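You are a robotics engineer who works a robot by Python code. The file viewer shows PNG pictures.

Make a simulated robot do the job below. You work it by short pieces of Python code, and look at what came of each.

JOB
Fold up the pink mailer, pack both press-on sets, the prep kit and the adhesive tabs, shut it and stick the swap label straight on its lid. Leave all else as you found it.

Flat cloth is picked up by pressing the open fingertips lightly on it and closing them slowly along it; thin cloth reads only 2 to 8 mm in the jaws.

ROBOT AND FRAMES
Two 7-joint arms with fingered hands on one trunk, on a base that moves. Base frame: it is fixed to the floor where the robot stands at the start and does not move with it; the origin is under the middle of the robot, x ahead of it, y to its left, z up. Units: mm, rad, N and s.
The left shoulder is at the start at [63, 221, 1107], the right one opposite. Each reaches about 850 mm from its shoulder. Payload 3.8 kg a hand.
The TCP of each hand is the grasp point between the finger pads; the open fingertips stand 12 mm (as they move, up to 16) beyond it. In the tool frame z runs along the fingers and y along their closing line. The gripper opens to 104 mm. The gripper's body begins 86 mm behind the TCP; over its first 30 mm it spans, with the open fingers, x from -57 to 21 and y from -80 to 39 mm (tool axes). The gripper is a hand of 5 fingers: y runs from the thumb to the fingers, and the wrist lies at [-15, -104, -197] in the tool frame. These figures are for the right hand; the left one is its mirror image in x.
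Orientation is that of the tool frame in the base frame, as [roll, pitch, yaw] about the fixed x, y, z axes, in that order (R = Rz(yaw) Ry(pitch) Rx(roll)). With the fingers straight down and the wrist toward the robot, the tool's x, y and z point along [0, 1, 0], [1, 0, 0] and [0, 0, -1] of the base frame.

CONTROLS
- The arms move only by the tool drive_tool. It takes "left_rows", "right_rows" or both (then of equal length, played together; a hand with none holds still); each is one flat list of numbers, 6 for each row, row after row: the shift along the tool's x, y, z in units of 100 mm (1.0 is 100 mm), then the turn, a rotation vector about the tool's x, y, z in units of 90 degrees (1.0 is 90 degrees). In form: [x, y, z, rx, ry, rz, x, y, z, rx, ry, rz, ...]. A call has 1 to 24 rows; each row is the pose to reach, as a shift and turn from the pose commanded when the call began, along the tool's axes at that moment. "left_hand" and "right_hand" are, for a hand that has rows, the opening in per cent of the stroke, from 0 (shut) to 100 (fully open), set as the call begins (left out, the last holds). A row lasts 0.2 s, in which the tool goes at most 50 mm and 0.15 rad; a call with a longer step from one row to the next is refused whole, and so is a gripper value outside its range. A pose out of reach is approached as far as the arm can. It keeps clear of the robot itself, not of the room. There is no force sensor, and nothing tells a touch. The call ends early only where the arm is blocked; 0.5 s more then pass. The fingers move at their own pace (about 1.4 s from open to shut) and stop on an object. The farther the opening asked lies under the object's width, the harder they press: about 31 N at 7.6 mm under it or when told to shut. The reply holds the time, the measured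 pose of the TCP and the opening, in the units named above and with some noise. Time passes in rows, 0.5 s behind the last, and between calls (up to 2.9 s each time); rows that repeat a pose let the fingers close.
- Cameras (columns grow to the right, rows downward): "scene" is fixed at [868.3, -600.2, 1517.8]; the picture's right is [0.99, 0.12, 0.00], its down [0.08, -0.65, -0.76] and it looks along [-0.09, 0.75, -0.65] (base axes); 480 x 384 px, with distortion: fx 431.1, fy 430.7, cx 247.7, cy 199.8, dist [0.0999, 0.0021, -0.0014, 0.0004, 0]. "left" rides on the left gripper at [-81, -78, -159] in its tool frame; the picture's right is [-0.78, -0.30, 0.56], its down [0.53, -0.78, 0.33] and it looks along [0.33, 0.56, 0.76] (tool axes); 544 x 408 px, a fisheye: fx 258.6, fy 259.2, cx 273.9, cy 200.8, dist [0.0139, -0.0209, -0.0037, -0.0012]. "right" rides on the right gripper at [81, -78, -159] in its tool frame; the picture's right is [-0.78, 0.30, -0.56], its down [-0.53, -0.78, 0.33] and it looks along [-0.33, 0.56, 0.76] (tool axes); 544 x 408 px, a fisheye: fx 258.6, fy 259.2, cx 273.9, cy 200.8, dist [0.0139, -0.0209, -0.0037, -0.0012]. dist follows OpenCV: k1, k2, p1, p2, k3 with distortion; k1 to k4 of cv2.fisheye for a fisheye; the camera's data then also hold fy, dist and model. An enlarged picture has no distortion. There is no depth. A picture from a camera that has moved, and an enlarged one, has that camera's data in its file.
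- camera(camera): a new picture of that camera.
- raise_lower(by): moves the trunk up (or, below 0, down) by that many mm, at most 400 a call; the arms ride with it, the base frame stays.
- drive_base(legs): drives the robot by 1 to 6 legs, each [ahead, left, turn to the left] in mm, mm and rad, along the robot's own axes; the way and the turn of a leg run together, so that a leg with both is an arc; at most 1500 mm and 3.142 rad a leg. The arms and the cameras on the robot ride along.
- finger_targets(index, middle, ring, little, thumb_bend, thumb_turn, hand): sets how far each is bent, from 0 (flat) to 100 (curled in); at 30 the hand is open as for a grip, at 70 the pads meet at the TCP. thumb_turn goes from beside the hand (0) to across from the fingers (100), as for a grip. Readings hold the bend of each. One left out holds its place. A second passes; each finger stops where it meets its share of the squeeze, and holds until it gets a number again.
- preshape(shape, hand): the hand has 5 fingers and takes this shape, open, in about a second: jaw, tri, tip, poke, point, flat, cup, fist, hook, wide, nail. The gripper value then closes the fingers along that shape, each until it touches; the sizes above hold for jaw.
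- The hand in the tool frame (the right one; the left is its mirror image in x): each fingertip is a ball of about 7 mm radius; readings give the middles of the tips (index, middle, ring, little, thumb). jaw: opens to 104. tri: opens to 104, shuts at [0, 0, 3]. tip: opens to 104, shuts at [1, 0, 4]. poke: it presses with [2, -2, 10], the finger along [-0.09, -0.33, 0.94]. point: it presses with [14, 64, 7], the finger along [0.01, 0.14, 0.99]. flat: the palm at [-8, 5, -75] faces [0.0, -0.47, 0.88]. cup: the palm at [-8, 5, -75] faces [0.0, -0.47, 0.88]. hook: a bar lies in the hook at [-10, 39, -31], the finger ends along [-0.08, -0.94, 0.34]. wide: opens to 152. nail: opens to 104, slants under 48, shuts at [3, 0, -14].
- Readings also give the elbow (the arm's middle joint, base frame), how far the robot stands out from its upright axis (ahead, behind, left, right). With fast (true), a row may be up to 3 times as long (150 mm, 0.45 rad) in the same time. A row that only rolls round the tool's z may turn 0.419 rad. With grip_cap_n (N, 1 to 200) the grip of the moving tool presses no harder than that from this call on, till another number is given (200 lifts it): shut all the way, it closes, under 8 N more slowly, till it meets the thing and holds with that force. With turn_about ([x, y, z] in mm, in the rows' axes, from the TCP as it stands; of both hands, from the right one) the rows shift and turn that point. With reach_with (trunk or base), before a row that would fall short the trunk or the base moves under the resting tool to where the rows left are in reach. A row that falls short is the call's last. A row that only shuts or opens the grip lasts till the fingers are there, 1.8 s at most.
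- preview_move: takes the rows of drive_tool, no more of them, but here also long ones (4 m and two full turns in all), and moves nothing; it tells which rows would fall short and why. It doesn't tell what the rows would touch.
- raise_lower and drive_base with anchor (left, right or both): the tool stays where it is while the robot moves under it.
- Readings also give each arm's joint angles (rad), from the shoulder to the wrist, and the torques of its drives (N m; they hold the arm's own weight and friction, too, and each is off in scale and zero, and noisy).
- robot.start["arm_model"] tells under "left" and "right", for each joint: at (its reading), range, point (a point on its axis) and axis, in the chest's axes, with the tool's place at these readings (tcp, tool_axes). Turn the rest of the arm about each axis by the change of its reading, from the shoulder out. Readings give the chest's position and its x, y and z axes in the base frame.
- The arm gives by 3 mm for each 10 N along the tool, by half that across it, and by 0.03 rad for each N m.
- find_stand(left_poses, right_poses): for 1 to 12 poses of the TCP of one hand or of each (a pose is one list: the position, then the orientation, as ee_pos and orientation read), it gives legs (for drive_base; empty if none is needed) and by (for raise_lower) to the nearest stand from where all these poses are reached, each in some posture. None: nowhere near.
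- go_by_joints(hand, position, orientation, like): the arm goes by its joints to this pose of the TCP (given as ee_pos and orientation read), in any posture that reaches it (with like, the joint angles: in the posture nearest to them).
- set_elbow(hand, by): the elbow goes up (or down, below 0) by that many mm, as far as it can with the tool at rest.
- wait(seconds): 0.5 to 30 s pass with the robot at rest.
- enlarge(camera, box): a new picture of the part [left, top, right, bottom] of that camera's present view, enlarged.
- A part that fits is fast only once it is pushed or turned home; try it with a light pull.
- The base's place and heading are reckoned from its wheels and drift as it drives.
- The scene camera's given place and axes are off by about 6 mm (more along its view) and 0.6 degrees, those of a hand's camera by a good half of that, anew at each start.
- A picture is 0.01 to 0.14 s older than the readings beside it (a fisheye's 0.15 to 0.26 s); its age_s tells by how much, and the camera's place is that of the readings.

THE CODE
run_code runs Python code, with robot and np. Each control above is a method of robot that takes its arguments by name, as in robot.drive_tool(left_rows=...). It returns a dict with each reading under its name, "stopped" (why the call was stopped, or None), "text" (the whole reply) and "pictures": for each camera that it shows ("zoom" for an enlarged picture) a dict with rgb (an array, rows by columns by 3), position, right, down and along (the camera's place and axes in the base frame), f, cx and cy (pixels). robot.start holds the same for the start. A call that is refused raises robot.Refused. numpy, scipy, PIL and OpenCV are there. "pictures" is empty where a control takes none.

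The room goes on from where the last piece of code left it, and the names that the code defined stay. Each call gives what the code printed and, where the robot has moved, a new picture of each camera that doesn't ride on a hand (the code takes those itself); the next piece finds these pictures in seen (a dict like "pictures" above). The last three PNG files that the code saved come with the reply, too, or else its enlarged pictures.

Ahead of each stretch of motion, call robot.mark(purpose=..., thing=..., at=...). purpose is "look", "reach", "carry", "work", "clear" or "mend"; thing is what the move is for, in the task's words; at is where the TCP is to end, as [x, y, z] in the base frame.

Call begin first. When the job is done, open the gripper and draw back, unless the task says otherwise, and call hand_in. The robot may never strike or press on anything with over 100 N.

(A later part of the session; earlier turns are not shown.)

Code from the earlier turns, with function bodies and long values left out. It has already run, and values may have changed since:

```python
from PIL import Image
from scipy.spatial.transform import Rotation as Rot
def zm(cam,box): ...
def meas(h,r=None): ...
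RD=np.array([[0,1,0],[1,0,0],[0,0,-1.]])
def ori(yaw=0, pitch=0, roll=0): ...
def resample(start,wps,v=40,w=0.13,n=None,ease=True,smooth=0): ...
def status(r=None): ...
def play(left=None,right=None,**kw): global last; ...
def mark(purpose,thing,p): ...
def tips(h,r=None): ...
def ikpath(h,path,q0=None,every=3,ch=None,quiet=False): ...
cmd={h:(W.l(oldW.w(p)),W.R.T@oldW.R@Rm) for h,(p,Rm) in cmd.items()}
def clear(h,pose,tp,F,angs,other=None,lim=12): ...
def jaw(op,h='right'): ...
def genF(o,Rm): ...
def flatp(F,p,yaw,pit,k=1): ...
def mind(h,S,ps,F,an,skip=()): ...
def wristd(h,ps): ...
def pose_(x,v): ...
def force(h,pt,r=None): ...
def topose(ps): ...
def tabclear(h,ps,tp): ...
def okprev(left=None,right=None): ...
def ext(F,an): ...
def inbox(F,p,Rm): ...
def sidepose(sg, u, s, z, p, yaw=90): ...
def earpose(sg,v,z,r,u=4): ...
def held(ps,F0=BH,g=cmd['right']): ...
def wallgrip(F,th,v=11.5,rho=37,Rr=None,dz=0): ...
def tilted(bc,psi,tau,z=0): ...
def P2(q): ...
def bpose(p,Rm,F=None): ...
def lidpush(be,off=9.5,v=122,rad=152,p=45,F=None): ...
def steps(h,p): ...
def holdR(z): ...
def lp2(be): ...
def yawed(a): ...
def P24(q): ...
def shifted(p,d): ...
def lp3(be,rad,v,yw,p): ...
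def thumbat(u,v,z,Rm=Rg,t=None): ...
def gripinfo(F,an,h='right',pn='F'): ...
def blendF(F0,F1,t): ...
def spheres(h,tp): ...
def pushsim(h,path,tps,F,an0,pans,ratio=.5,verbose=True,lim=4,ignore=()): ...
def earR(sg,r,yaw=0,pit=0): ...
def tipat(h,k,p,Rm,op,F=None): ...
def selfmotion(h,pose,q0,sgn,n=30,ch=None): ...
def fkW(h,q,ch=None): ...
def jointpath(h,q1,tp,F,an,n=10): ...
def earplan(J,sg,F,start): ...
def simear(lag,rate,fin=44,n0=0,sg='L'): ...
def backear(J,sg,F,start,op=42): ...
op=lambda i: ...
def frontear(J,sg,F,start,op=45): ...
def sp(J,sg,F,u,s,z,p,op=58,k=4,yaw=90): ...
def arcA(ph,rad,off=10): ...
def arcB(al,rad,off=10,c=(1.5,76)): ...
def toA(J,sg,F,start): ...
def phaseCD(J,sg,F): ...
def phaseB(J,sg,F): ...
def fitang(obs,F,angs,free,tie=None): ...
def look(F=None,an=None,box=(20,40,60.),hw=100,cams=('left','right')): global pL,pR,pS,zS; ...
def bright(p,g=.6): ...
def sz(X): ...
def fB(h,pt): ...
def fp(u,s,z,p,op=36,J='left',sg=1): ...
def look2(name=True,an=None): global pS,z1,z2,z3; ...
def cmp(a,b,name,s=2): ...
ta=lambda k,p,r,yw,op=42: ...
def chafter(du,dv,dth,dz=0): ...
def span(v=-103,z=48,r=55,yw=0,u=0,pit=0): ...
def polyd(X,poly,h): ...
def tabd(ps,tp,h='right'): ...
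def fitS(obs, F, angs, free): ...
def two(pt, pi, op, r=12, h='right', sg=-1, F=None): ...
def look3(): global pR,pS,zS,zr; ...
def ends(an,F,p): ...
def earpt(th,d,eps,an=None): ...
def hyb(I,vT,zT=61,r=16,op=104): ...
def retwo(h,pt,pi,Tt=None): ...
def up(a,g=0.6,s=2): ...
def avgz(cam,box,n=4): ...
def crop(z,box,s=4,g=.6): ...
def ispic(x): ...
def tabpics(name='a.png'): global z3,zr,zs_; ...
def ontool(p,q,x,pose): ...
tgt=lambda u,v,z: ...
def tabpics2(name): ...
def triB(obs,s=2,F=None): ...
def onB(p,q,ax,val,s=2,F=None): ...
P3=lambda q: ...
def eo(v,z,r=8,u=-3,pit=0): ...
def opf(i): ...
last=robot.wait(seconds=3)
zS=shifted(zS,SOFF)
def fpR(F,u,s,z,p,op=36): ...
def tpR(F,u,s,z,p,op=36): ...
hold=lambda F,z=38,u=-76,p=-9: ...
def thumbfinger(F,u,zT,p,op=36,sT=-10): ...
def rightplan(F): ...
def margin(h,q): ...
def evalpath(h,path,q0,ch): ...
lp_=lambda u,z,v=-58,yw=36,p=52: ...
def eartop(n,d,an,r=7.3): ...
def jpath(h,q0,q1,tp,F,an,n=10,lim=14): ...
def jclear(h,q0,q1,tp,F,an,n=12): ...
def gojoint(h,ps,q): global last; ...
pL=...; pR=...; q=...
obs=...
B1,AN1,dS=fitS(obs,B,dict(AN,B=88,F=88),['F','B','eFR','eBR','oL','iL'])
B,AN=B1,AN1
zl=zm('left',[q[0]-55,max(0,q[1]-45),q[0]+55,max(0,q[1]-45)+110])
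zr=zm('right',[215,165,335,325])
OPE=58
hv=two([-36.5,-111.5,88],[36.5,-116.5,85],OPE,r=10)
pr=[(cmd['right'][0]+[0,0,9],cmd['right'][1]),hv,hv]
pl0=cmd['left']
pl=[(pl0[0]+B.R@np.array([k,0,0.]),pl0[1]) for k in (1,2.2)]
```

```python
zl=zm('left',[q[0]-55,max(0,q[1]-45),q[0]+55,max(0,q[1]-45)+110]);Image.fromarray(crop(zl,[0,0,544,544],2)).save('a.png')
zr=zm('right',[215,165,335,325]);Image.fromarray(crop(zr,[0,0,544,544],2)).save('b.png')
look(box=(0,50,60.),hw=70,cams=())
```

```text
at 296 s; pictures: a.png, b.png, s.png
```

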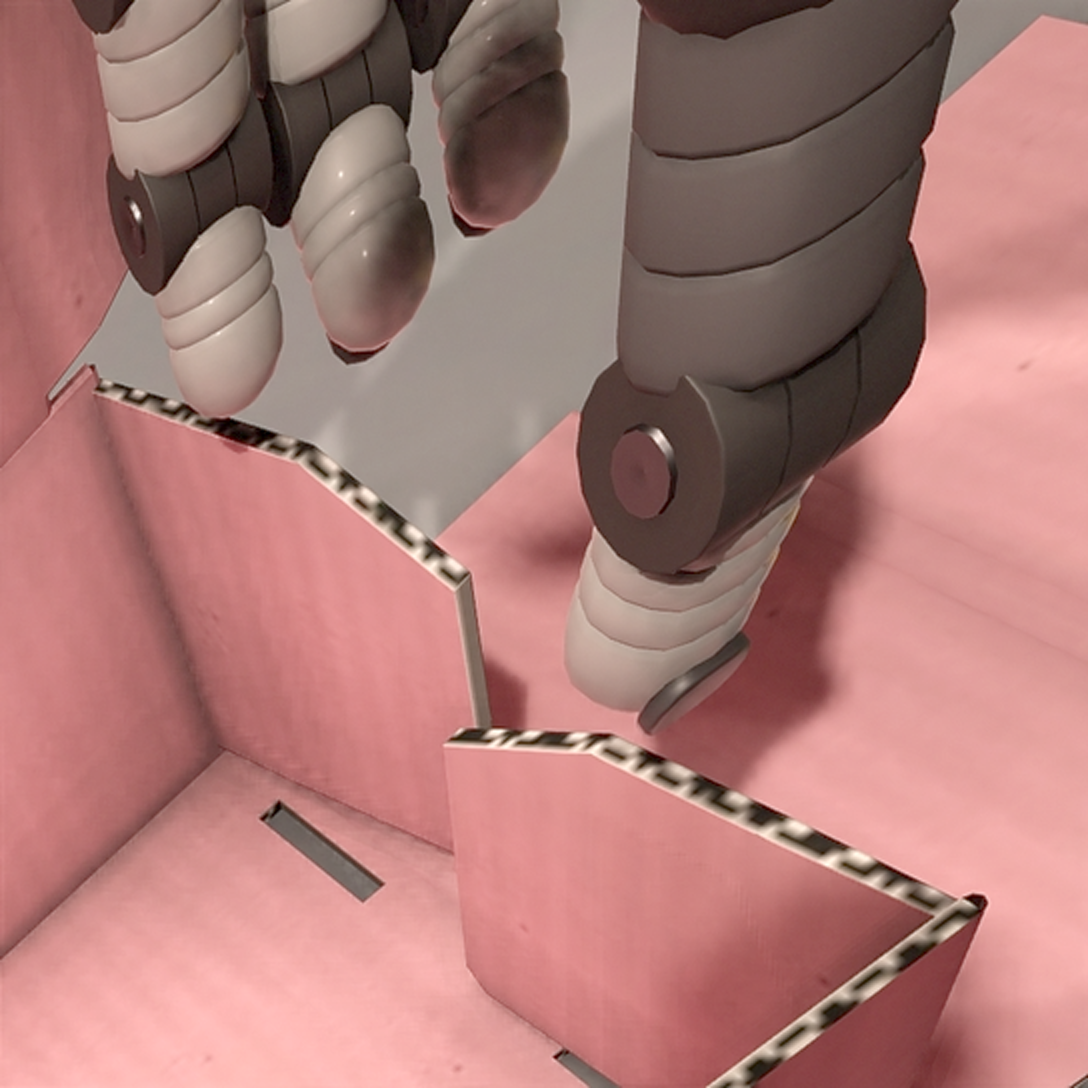

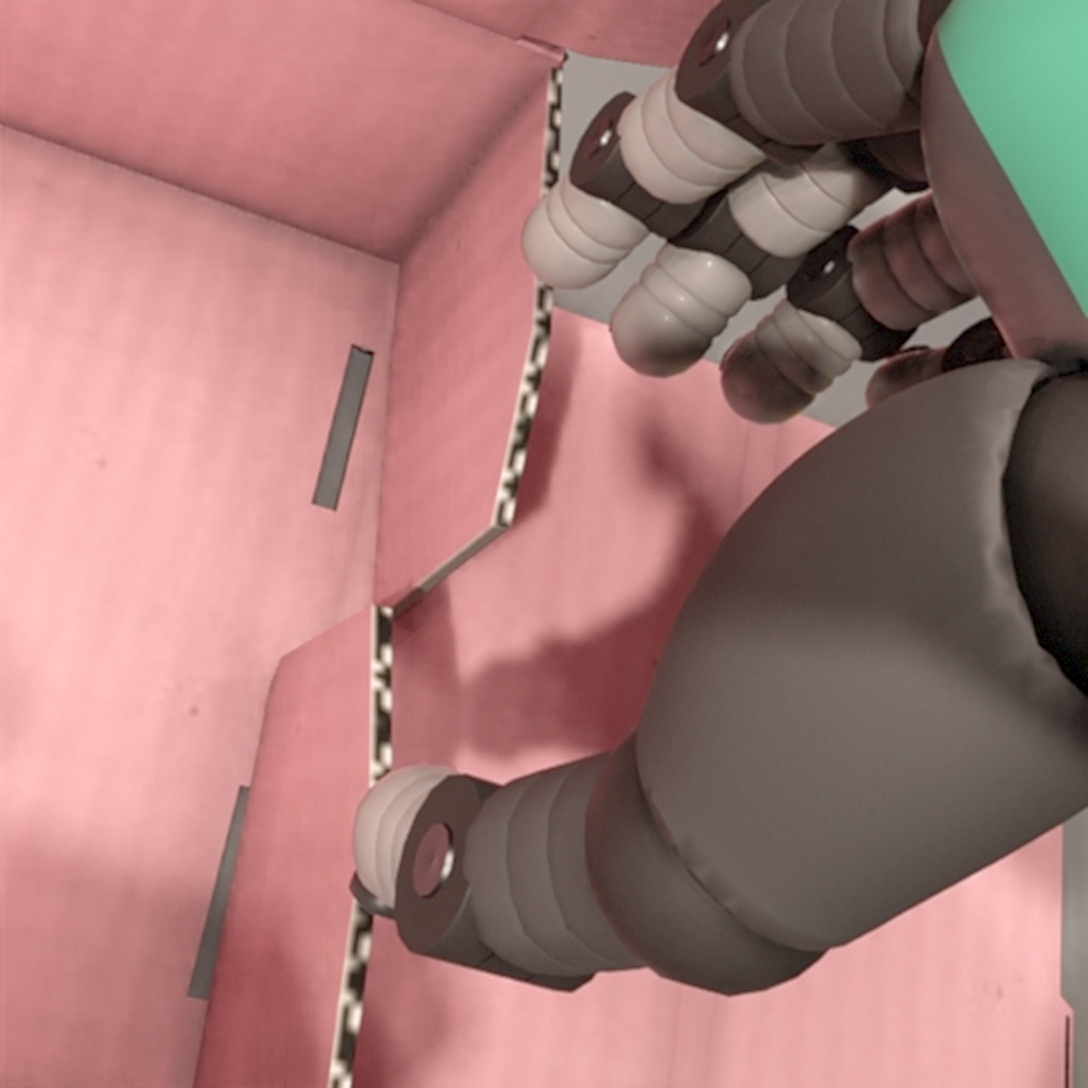

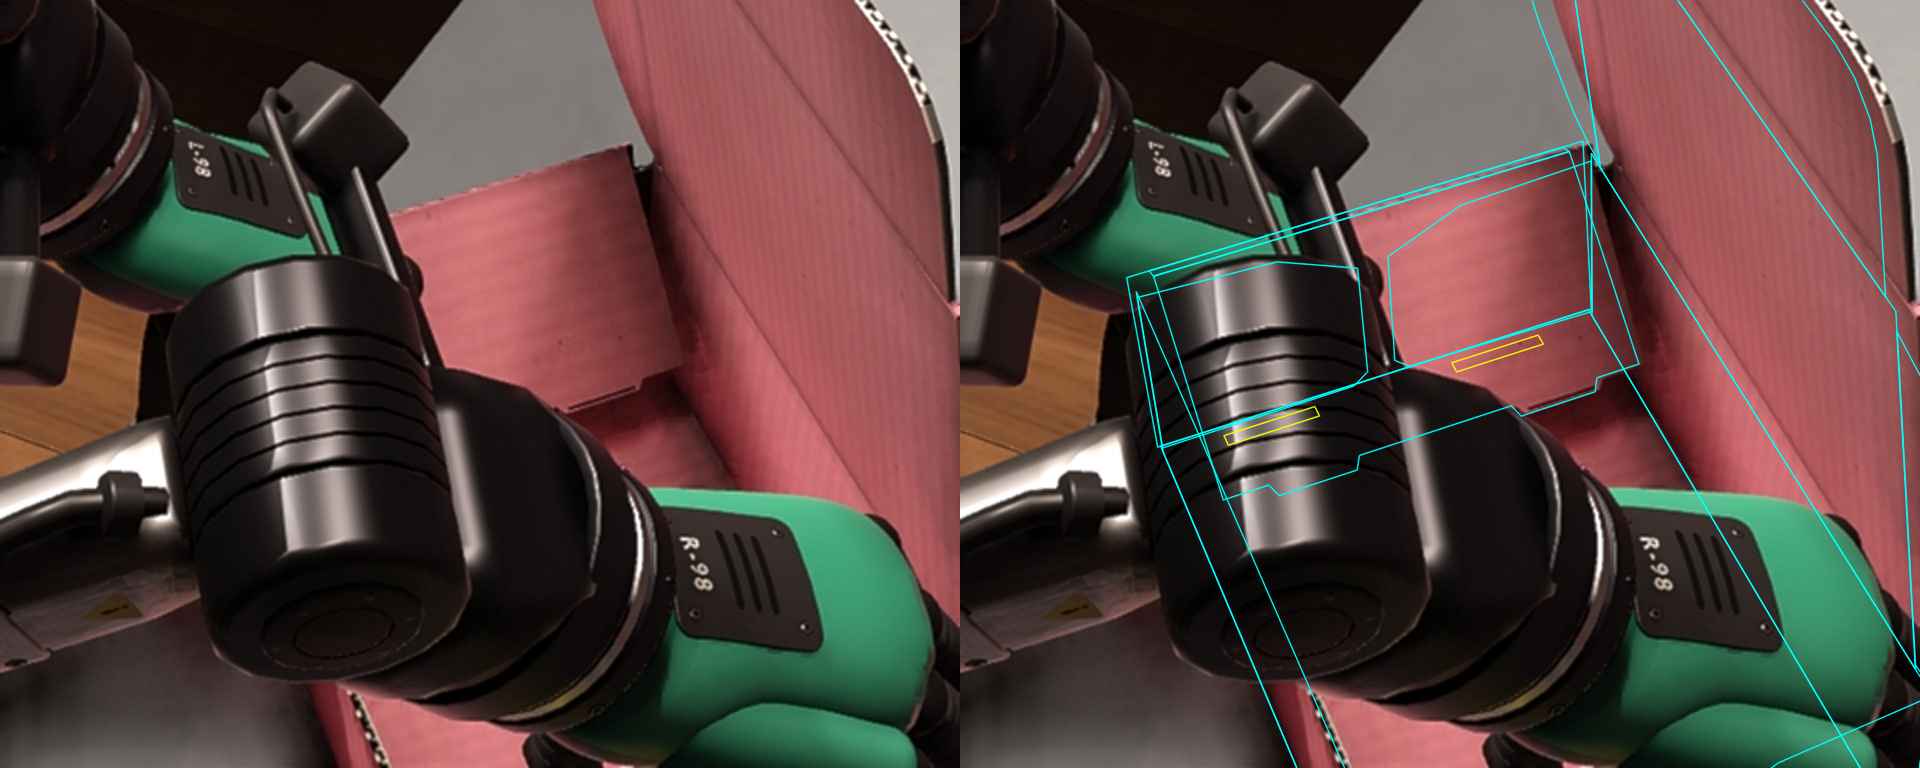

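```python
obs=[(zl,'base',[[39.2,-112.25]],P2((321,852))),(zl,'eBR',[[145,-115.5]],P2((99,386))),(zl,'eBR',[[129.2,-185.4]],P2((462,583))),(zl,'eBR',[[142.2,-160.2]],P2((305,452))),(zl,'eFR',[[-129.2,-185.5]],P2((454,738))),(zl,'eFR',[[-142.3,-160.1]],P2((600,745))),(zl,'F',[[-147.5,-115.7]],P2((976,903))),(zl,'iR',[[68.4,-270]],P2((1044,16))),
(zr,'base',[[39.2,-112.25]],P2((344,428))),(zr,'eBR',[[145,-115.5]],P2((556,68))),(zr,'eBR',[[129.2,-185.4]],P2((503,524))),(zr,'eBR',[[142.2,-160.2]],P2((541,335))),(zr,'eFR',[[-129.2,-185.5]],P2((383,610))),(zr,'eFR',[[-81.6,-185.5]],P2((280,659))),
(zS,'oL',[[75.5,192.4]],P2((632,145))),(zS,'eBL',[[145,115.5]],P2((654,165))),(zS,'iL',[[68.4,270]],P2((682,366)))]
B1,AN1,dS=fitS(obs,B,dict(AN,B=86,F=88),['F','B','eFR','eBR','oL','iL'])
print(triB([(zr,(541,335)),(zl,(305,452))],F=B1),triB([(zr,(503,524)),(zl,(462,583))],F=B1),triB([(zr,(383,610)),(zl,(454,738))],F=B1))
print('idx',triB([(zr,(572,240)),(zl,(222,355))],F=B1),B1.l(tips('right'))[[0,4]].round(1))
print([eartop(n,d,AN1).round(1) for n in ('eFR','eBR') for d in (36,42)])
print('right-cam only: ear top v at u=38:',[onB(zr,q_,2,70.8,F=B1) for q_ in ((544,295),(541,335))],[onB(zr,q_,2,68.3,F=B1) for q_ in ((361,930),(382,765))])
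```

```text
pose [ 18.9 -37.1] 45.2 dS [-3.2  2.3  0.3] {'F': 90.0, 'B': 86.1, 'eFR': 93.2, 'eBR': 82.3, 'oL': 85.5, 'iL': 74.0} res [0.9 2.5 1.1 1.  0.7 1.3 0.7 0.6 2.1 1.6 2.3 1.4 1.9 0.9 0.5 0.1 0.4]
(array([  35.8, -122.4,   69.5]), array([0.9, 0.9])) (array([  12.2, -127. ,   56. ]), array([0.8, 0.8])) (array([  -3.4, -113.7,   51.9]), array([0.9, 0.9]))
idx (array([  44.9, -119.4,   82.3]), array([1.3, 1.3])) [[  38.2 -118.4   85.9]
 [ -37.2 -112.6   89. ]]
[array([ -38.6, -113.7,   74.6]), array([ -32.6, -113.4,   74.3]), array([  43.4, -120.3,   76.9]), array([  37.5, -121.1,   76.9])]
right-cam only: ear top v at u=38: [array([  41. , -122.1,   70.8]), array([  34.9, -122.8,   70.8])] [array([ -45.1, -116. ,   68.3]), array([ -26.5, -114.2,   68.3])]
at 296 s; pictures: none, as the robot has not moved
```

```python
B,AN=B1,AN1
TR=np.array(last['right_fingertips']);er=B.R.T@(meas('right')[0]-cmd['right'][0]);print(er.round(1))
rt=lambda pt,pi: retwo('right',np.array(pt)-er,np.array(pi)-er,TR)
pr=[rt([-35.5,-114.9,81.5],[39.5,-122.2,78.5]),rt([-35.5,-114.9,78.5],[39.5,-122.2,74.8]),rt([-37.5,-115,77.5],[37.5,-122.2,73.2]),rt([-39.5,-115.2,76.5],[35.5,-122.2,71.8]),rt([-41.5,-115.3,75.5],[33.3,-122.2,70.5]),rt([-41.5,-115.3,71.8],[33.3,-122.2,70.2])]
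print(steps('right',pr),clear('right',pr[-1],TR,B,AN,('left',meas('left'),last['left_fingertips']),3))
if okprev(right=pr):
    play(right=pr);print(last['right_opening'],B.l(tips('right'))[[0,4]].round(1),fB('right',meas('right')[0]))
    zl=zm('left',[q[0]-55,max(0,q[1]-45),q[0]+55,max(0,q[1]-45)+110]);Image.fromarray(crop(zl,[0,0,544,544],2)).save('a.png')
    zr=zm('right',[215,165,335,325]);Image.fromarray(crop(zr,[0,0,544,544],2)).save('b.png')
    look(B,dict(AN,B=90),box=(0,50,60.),hw=70,cams=())
```

```text
[ 0.3 -1.1  0.4]
(np.float64(8.2), np.float64(0.045)) eBR/index:-7 eFR/thumb:-6 OTHER cam/cam:29
57.9 [[  32.2 -121.5   75.3]
 [ -41.1 -113.8   75.9]] [  2.3  -1.6 -10.8]
at 298 s; pictures: scene, a.png, b.png, s.png
```

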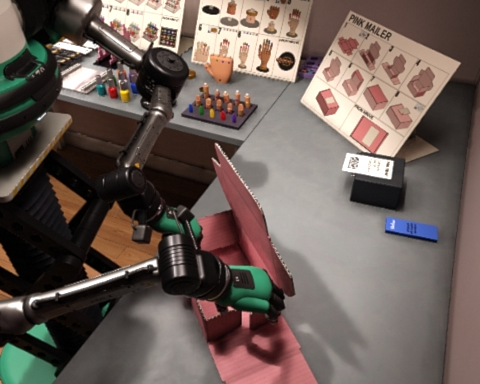

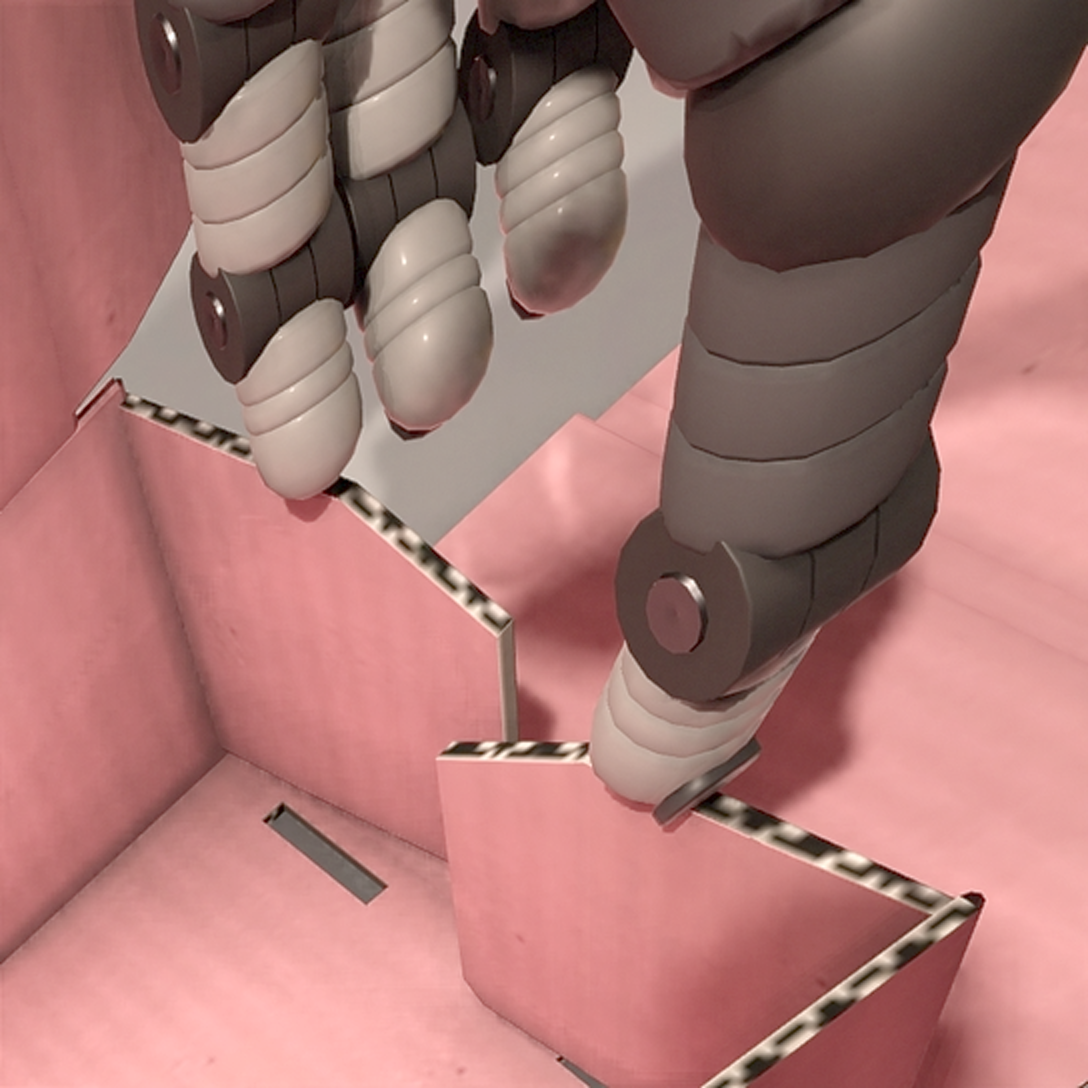

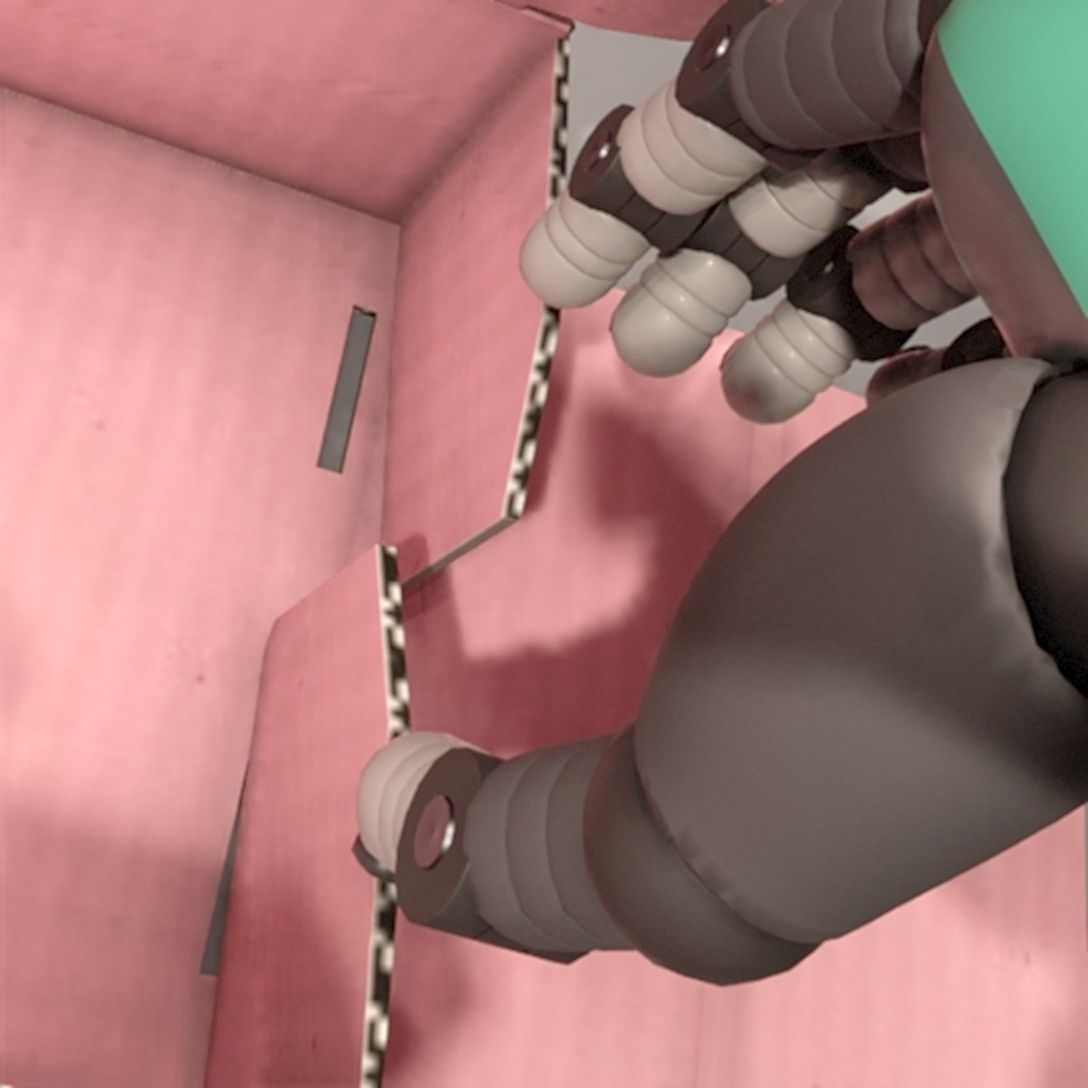

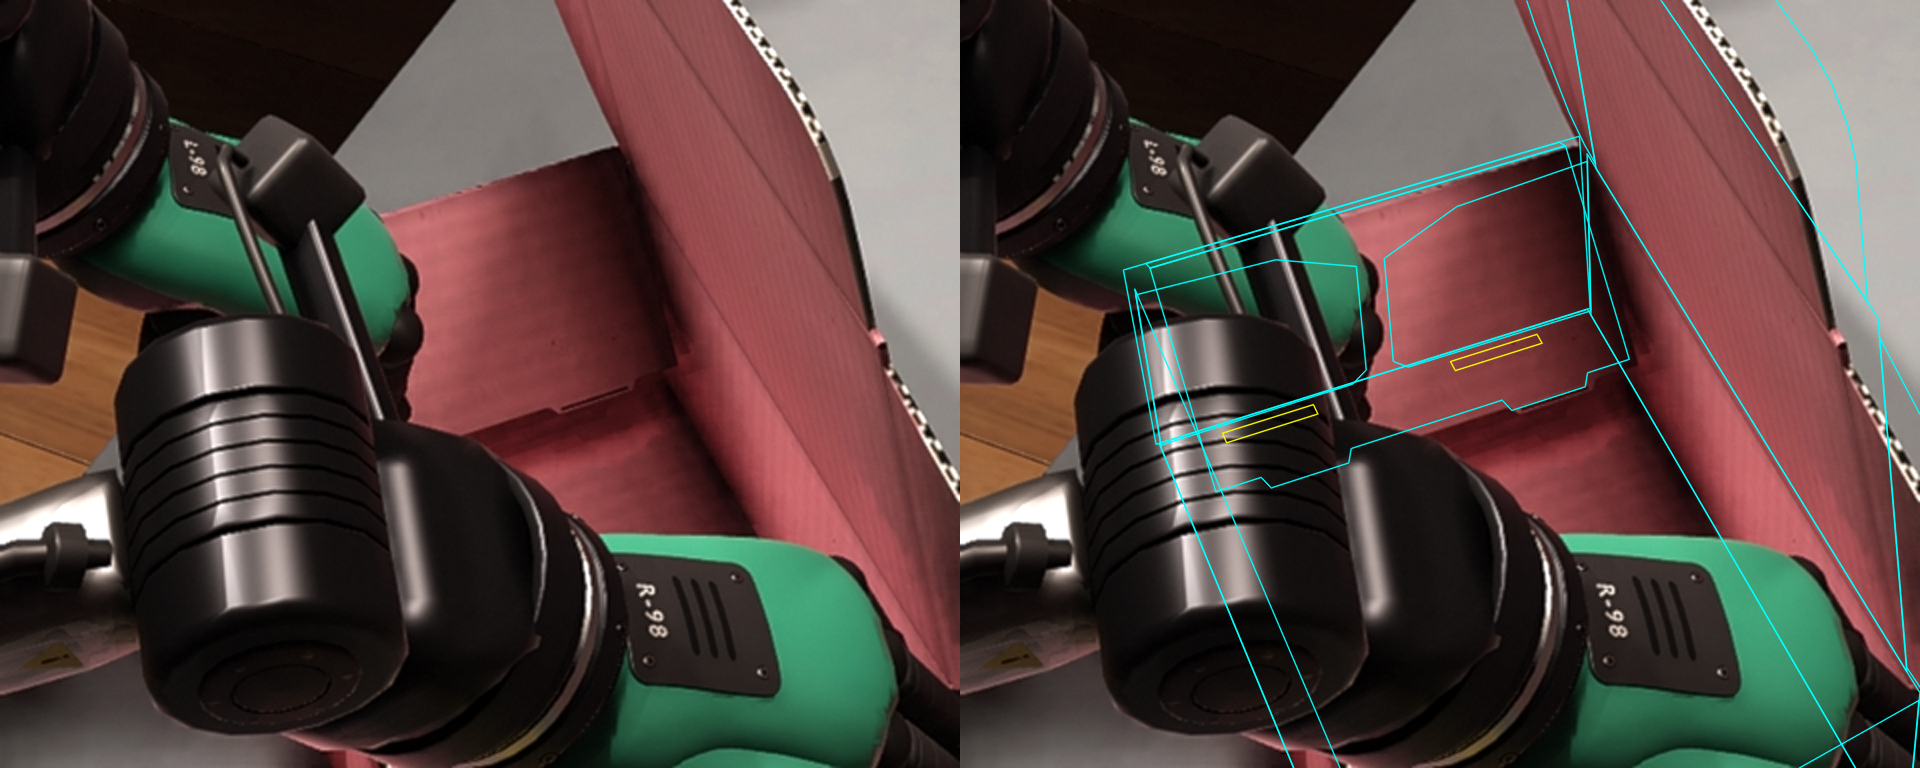

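```python
AN.update(B=91.3,F=90.5)
pb=B.l(cmd['left'][0]);Rb=B.R.T@cmd['left'][1];print(pb.round(1),np.degrees(Rot.from_matrix(Rb@RD.T).as_euler('xyz')).round(1))
w=[bpose(pb+[-3,0,8],Rb),bpose(pb+[-6,0,22],ori(-12,-8,-7)),bpose([-82,48,88],ori(-22,-4,-11)),bpose([-72,66,120],ori(-42,3,-8)),bpose([-48,104,136],ori(-68,12,-2)),bpose([-28,138,136],ori(-86,20,0))]
pl=[w[0]]+resample(w[0],w[1:],v=26,w=.135,smooth=1);print(len(pl),steps('left',pl))
ANo=dict(AN,oL=62,sL=48,iL=54)
for i,ps in enumerate(pl): print(i,B.l(ps[0]).round(),clear('left',ps,jaw(min(50,15*(i+1)),'left'),B,AN if i<4 else ANo,('right',meas('right'),last['right_fingertips']),10))
ikpath('left',pl);print(okprev(left=pl))
```

```text
[-69.6  42.1  38. ] [ 0.   9.  -4.9]
14 (np.float64(16.3), np.float64(0.127))
0 [-73.  42.  46.] iL/little:1 iL/ring:3 F/thumb:5 F/index:7 F/middle:9 OTHER cam/cam:27
1 [-74.  42.  53.] iL/little:5 iL/ring:8 OTHER cam/cam:30
2 [-77.  44.  65.] OTHER cam/cam:44
3 [-79.  47.  81.] 
4 [-79.  53.  95.] iL/little:-1 iL/ring:10
5 [-76.  59. 107.] 
6 [-72.  66. 117.] 
7 [-66.  75. 124.] 
8 [-60.  85. 128.] 
9 [-53.  95. 132.] 
10 [-47. 106. 135.] 
11 [-39. 118. 136.] 
12 [-33. 130. 136.] 
13 [-28. 138. 136.] 
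0 [ 1.11 -0.05 -1.66  1.53  0.63 -1.73  2.04] err 0.0 0.0 elbow [-223.  219.  295.] wrist [-127.  -94.  257.]
3 [ 1.21  0.13 -1.72  1.84  0.54 -1.56  2.01] err 0.0 0.0 elbow [-222.  272.  317.] wrist [-171.  -51.  280.]
6 [ 1.33  0.28 -1.77  2.06  0.48 -1.42  1.77] err 0.0 0.0 elbow [-226.  318.  350.] wrist [-195.   -7.  305.]
9 [ 1.4   0.51 -1.83  2.23  0.36 -1.15  1.49] err 0.0 0.0 elbow [-258.  377.  371.] wrist [-210.   58.  306.]
12 [ 1.4   0.82 -1.89  2.31  0.22 -0.68  1.18] err 0.0 0.0 elbow [-326.  438.  380.] wrist [-215.  142.  290.]
13 [ 1.39  0.89 -1.89  2.31  0.22 -0.57  1.11] err 0.0 0.0 elbow [-342.  448.  382.] wrist [-214.  160.  286.]
True
at 298 s; pictures: scene
```

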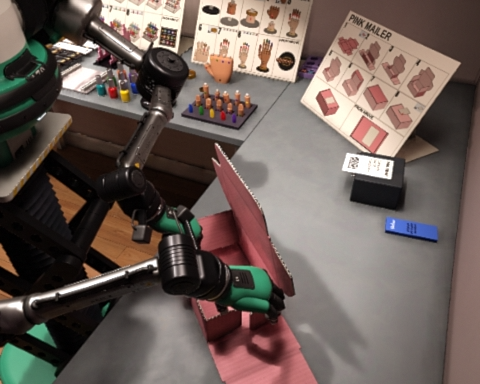

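```python
pl=[w[0]]+pl
mark('mend','pink mailer: left inner flap',pl[-1][0])
play(left=pl,left_hand=50/1.52);status();print(B.l(tips('right'))[[0,4]].round(1),fB('right',meas('right')[0]),sz(tips('left')))
look(box=(0,50,60.),hw=70)
```

```text
left pos [-101.2   41.2  137.4] err [-2.5  1.   1.4] roterr [-0.3 -1.  -0.3] open 49.5 q [ 1.47  0.88 -1.98  2.33  0.12 -0.57  1.23]
right pos [ 102.4 -126.8   78.1] err [ 1.1 -1.1  4.8] roterr [-0.2 -0.2 -0.2] open 52.4 q [ 0.26  0.63 -0.18  1.78  0.86 -1.22 -0.03]
t 301.9 stopped None
[[  31.2 -122.3   74.5]
 [ -35.5 -115.2   75.9]] [ 0.8 -1.5 -9. ] [[-3.340e+01  8.700e+00  1.451e+02]
 [-1.610e+01  8.700e+00  1.453e+02]
 [-1.000e-01  5.900e+00  1.495e+02]
 [ 1.400e+01  2.300e+00  1.619e+02]
 [-3.040e+01 -5.180e+01  1.228e+02]]
at 302 s; pictures: scene, s.png, l.png, r.png
```

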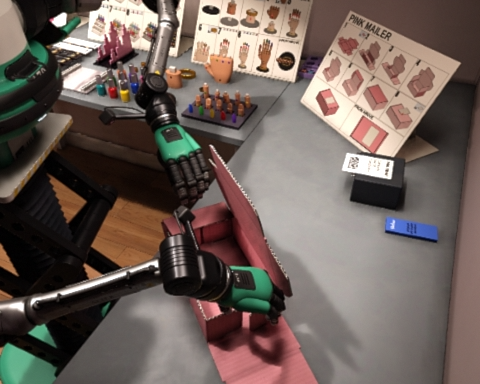

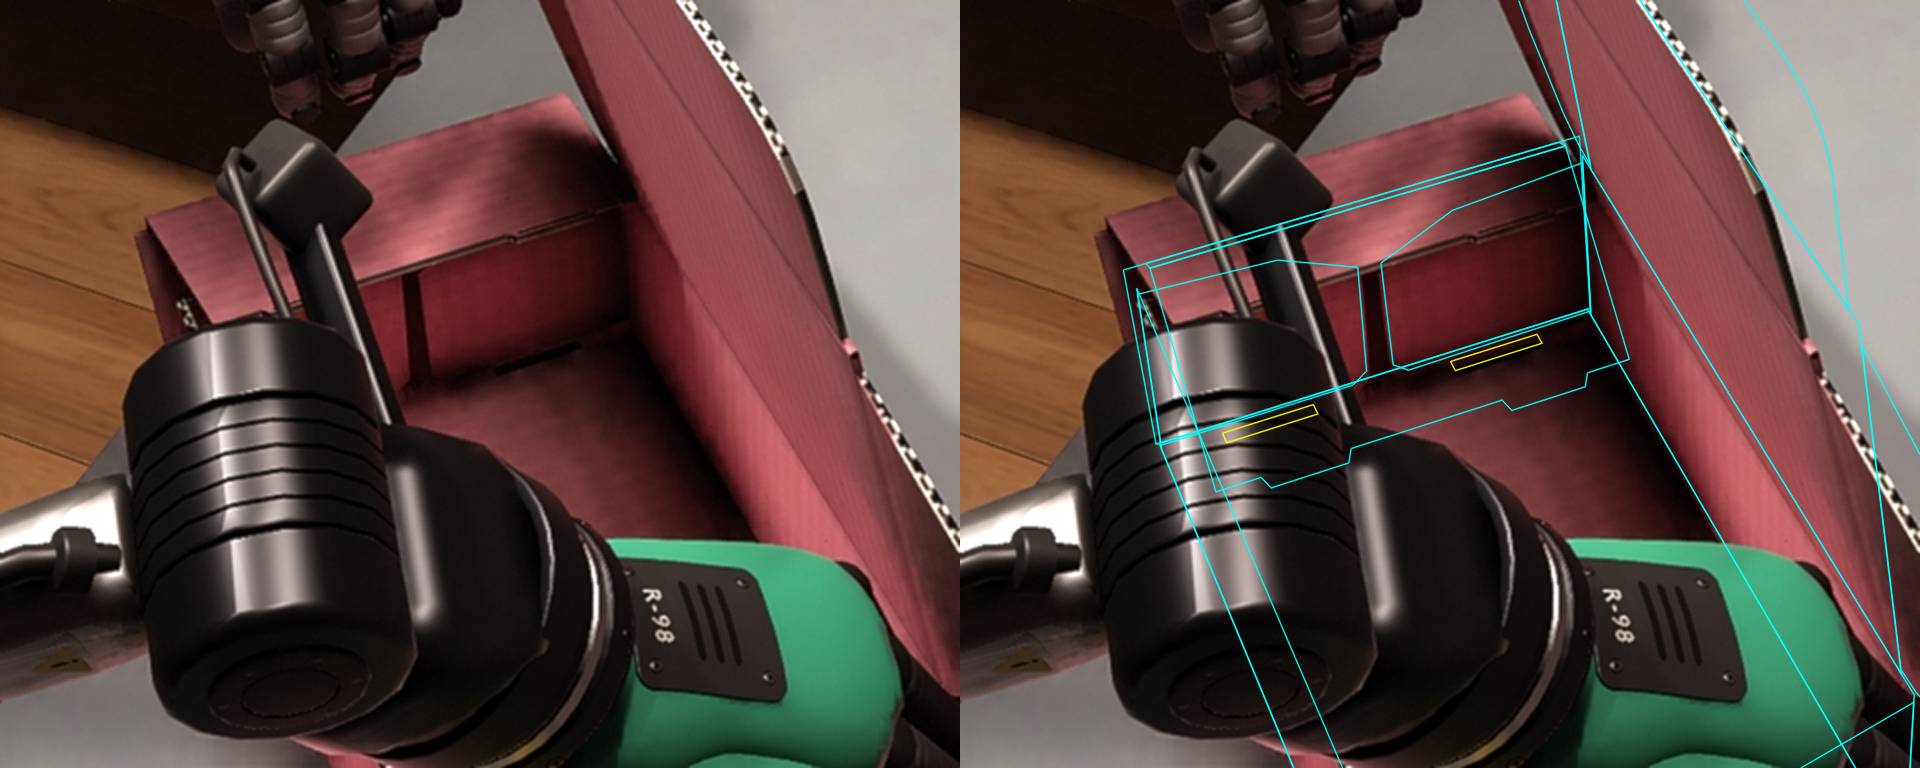

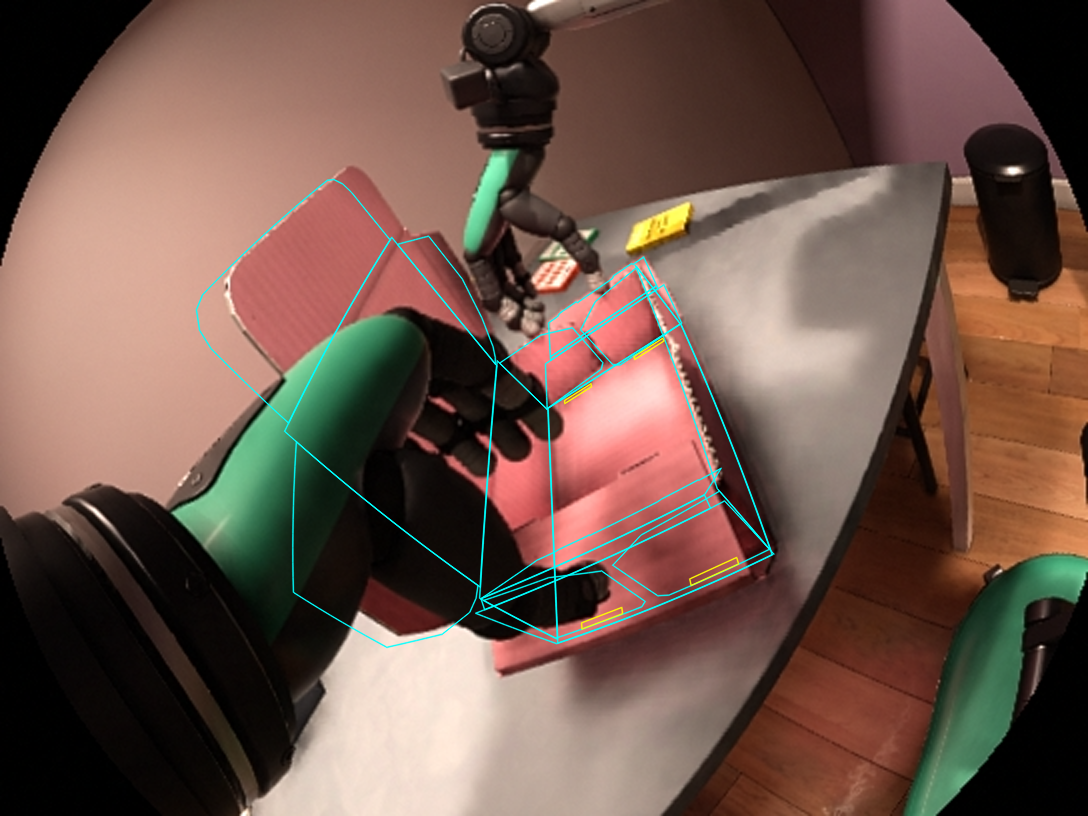

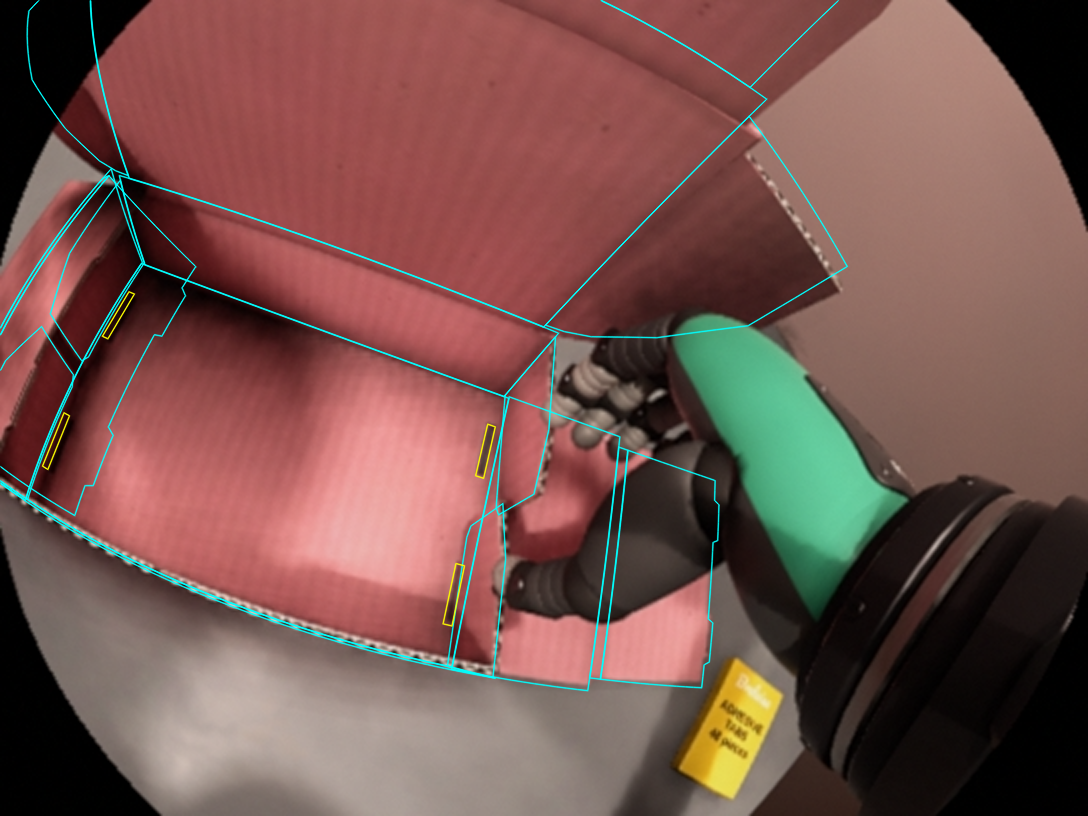

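```python
obs=[(zS,'oL',[[-75.5,192.4]],P2((136,233))),(zS,'iL',[[-68.4,199,-.9]],P2((146,216))),(zS,'iL',[[68.4,199,-.9]],P2((567,92))),(zS,'iL',[[25,270]],P2((510,239))),(zS,'base',[[39.2,112.25]],P2((538,358))),(zS,'F',[[-147.5,115.7]],P2((180,301))),(zS,'lid',[[292.3,-108]],P2((846,342))),(zS,'eBL',[[77,180.5]],P2((436,381))),
(pL,'oL',[[-75.5,192.4]],P2((765,578))),(pL,'iL',[[-68.4,270,-.9]],P2((695,441))),(pL,'oL',[[75.5,192.4]],P2((502,676))),(pL,'F',[[-147.5,-115.7]],P2((640,262))),(pL,'lid',[[292.3,-108]],P2((406,236))),(pL,'base',[[-75.5,118.5]],P2((772,556))),
(pR,'base',[[39.2,-112.25]],P2((485,452))),(pR,'F',[[-147.5,-115.7]],P2((492,672))),(pR,'iR',[[-68.4,-270]],P2((701,686))),(pR,'eBR',[[145,-115.5]],P2((556,342))),(pR,'lid',[[292.3,-108]],P2((762,136)))]
B1,AN1,dS=fitS(obs,B,dict(AN,oL=52,sL=55,iL=60),['F','B','oL','iL','lid','eBL'])
B,AN=B1,AN1
OP=36
w=[sp('left',1,B,-24,-70,95,32,OP),sp('left',1,B,-22,-68,58,47,OP),sp('left',1,B,-20,-57,42,56,OP)]
w2=[sp('left',1,B,-18,*arcA(ph,r_,10),p_,OP) for ph,r_,p_ in ((56,58,56),(66,58,52),(78,57,46),(89,56,38))]+[sp('left',1,B,-14,-10,z_,p_,OP) for z_,p_ in ((47,30),(41,21),(35,13))]
p1=resample(cmd['left'],w,v=22,w=.13,smooth=1);pl=p1+resample(w[-1],w2,v=12,w=.09,ease=False);print(len(p1),len(pl),steps('left',pl))
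tl=jaw(OP,'left')
for i,ps in enumerate(pl):
    print(i,sz(tl@ps[1].T+ps[0])[[1,4]].ravel(),clear('left',ps,tl,B,AN,('right',meas('right'),last['right_fingertips']),8) if i<len(p1) else {k:round(v) for k,v in mind('left',spheres('left',tl),ps,B,AN,skip=('oL','sL','iL')).items() if v<12})
ikpath('left',pl);print(okprev(left=pl))
```

```text
pose [ 17.1 -38.1] 45.6 dS [-3.   1.   0.1] {'F': 90.7, 'B': 92.7, 'oL': 55.0, 'iL': 59.4, 'lid': 9.4, 'eBL': 88.9} res [1.1 2.6 3.7 1.1 1.3 2.3 3.  3.3 0.5 2.  5.2 3.9 6.6 4.4 1.  3.  0.7 2.1
 2.5]
6 16 (np.float64(17.3), np.float64(0.127))
0 [-12.9  -5.7 133.5 -25.4 -52.9 113.5] 
1 [-13.3 -18.3 124.  -24.2 -63.3  98.7] 
2 [-12.8 -26.8 112.1 -23.2 -68.4  81.4] 
3 [-11.8 -29.7 100.1 -22.2 -67.1  64.3] 
4 [-10.6 -29.5  90.9 -21.  -62.   50.7] 
5 [ -9.6 -27.3  84.4 -20.  -57.   42. ] iL/index:5 iL/middle:6
6 [ -8.1 -15.6  84.8 -18.6 -45.3  42.4] {}
7 [ -7.6  -3.9  87.7 -18.  -35.5  46.7] {}
8 [ -7.6   8.5  89.8 -18.  -26.4  51.6] {}
9 [ -7.6  19.8  89.3 -18.  -18.3  54.3] {'eFL': 11}
10 [ -7.6  29.6  87.2 -18.  -11.5  55.7] {'eFL': 5}
11 [ -5.2  33.3  78.3 -15.7 -10.5  50.6] {'eFL': 3}
12 [ -3.6  36.   69.5 -14.  -10.   45.8] {'eFL': 3, 'eBL': 11, 'dL': 12}
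13 [ -3.6  37.9  62.  -14.  -10.1  42.4] {'eFL': 3, 'eBL': 11}
14 [ -3.6  39.4  54.  -14.  -10.1  38.8] {'eFL': 3, 'eBL': 11}
15 [ -3.6  40.6  45.8 -14.  -10.   35. ] {'eFL': 3, 'eBL': 11}
0 [ 1.36  0.95 -1.94  2.33  0.01 -0.49  1.23] err 0.0 0.0 elbow [-358.  457.  376.] wrist [-227.  176.  266.]
3 [-0.13  0.81 -0.64  2.12 -1.16  0.22  1.61] err 0.0 0.0 elbow [-542.  382.  221.] wrist [-261.  224.  152.]
6 [-0.28  0.44 -0.41  1.89 -0.96  0.58  1.17] err 0.0 0.0 elbow [-564.  287.  173.] wrist [-253.  220.   90.]
9 [ 0.22  0.79 -0.98  2.   -1.32  0.05  1.88] err 0.0 0.0 elbow [-473.  392.  220.] wrist [-222.  191.  146.]
12 [ 1.16  0.79 -1.89  2.03 -0.44 -0.35  1.54] err 0.0 0.0 elbow [-333.  428.  328.] wrist [-191.  167.  185.]
15 [ 1.47  0.59 -2.11  1.99  0.16 -0.45  1.28] err 0.0 0.0 elbow [-270.  398.  382.] wrist [-161.  137.  213.]
True
at 302 s; pictures: scene
```

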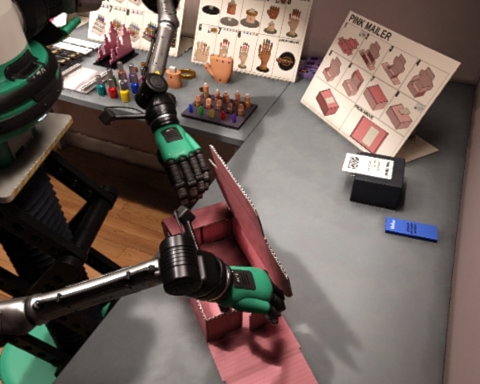

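```python
w=[sp('left',1,B,-24,-70,95,32,OP),sp('left',1,B,-22,-68,60,46,OP),sp('left',1,B,-20,-55,42,52,OP)]
w2=[sp('left',1,B,-18,*arcA(ph,r_,10),p_,OP) for ph,r_,p_ in ((56,58,52),(66,58,50),(78,57,45),(89,56,38))]+[sp('left',1,B,-14,-10,z_,p_,OP) for z_,p_ in ((47,30),(41,21),(35,13))]
p1=resample(cmd['left'],w,v=22,w=.13,smooth=1);pl=p1+resample(w[-1],w2,v=12,w=.09,ease=False)
if okprev(left=pl):
    mark('mend','pink mailer: left inner flap',pl[-1][0])
    play(left=pl,left_hand=OP/1.52);status();print(B.l(tips('right'))[[0,4]].round(1),fB('right',meas('right')[0]),sz(tips('left'))[[0,1,4]],fB('left',tips('left')[1]))
    look(B,dict(AN,oL=90,sL=70,iL=72),box=(0,60,50.),hw=70,cams=('right',))
```

```text
left pos [-69.2  22.6  45.5] err [-2.2 -1.5  1.3] roterr [-0.5 -1.  -0.1] open 34.8 q [ 0.1   0.31 -0.64  1.99 -2.57  0.98  2.77]
right pos [ 102.7 -126.    78.5] err [ 1.4 -0.3  5.2] roterr [ 0.  -0.3 -0. ] open 53.3 q [ 0.26  0.63 -0.18  1.78  0.86 -1.22 -0.03]
t 306.1 stopped None
[[  31.8 -122.6   74.7]
 [ -33.9 -114.7   78.2]] [  2.   -2.1 -12.4] [[-22.6  39.5  47.7]
 [ -6.2  40.3  47.6]
 [-16.  -10.2  35.7]] [ 0.7 -3.9 -0.9]
at 306 s; pictures: scene, s.png, r.png
```

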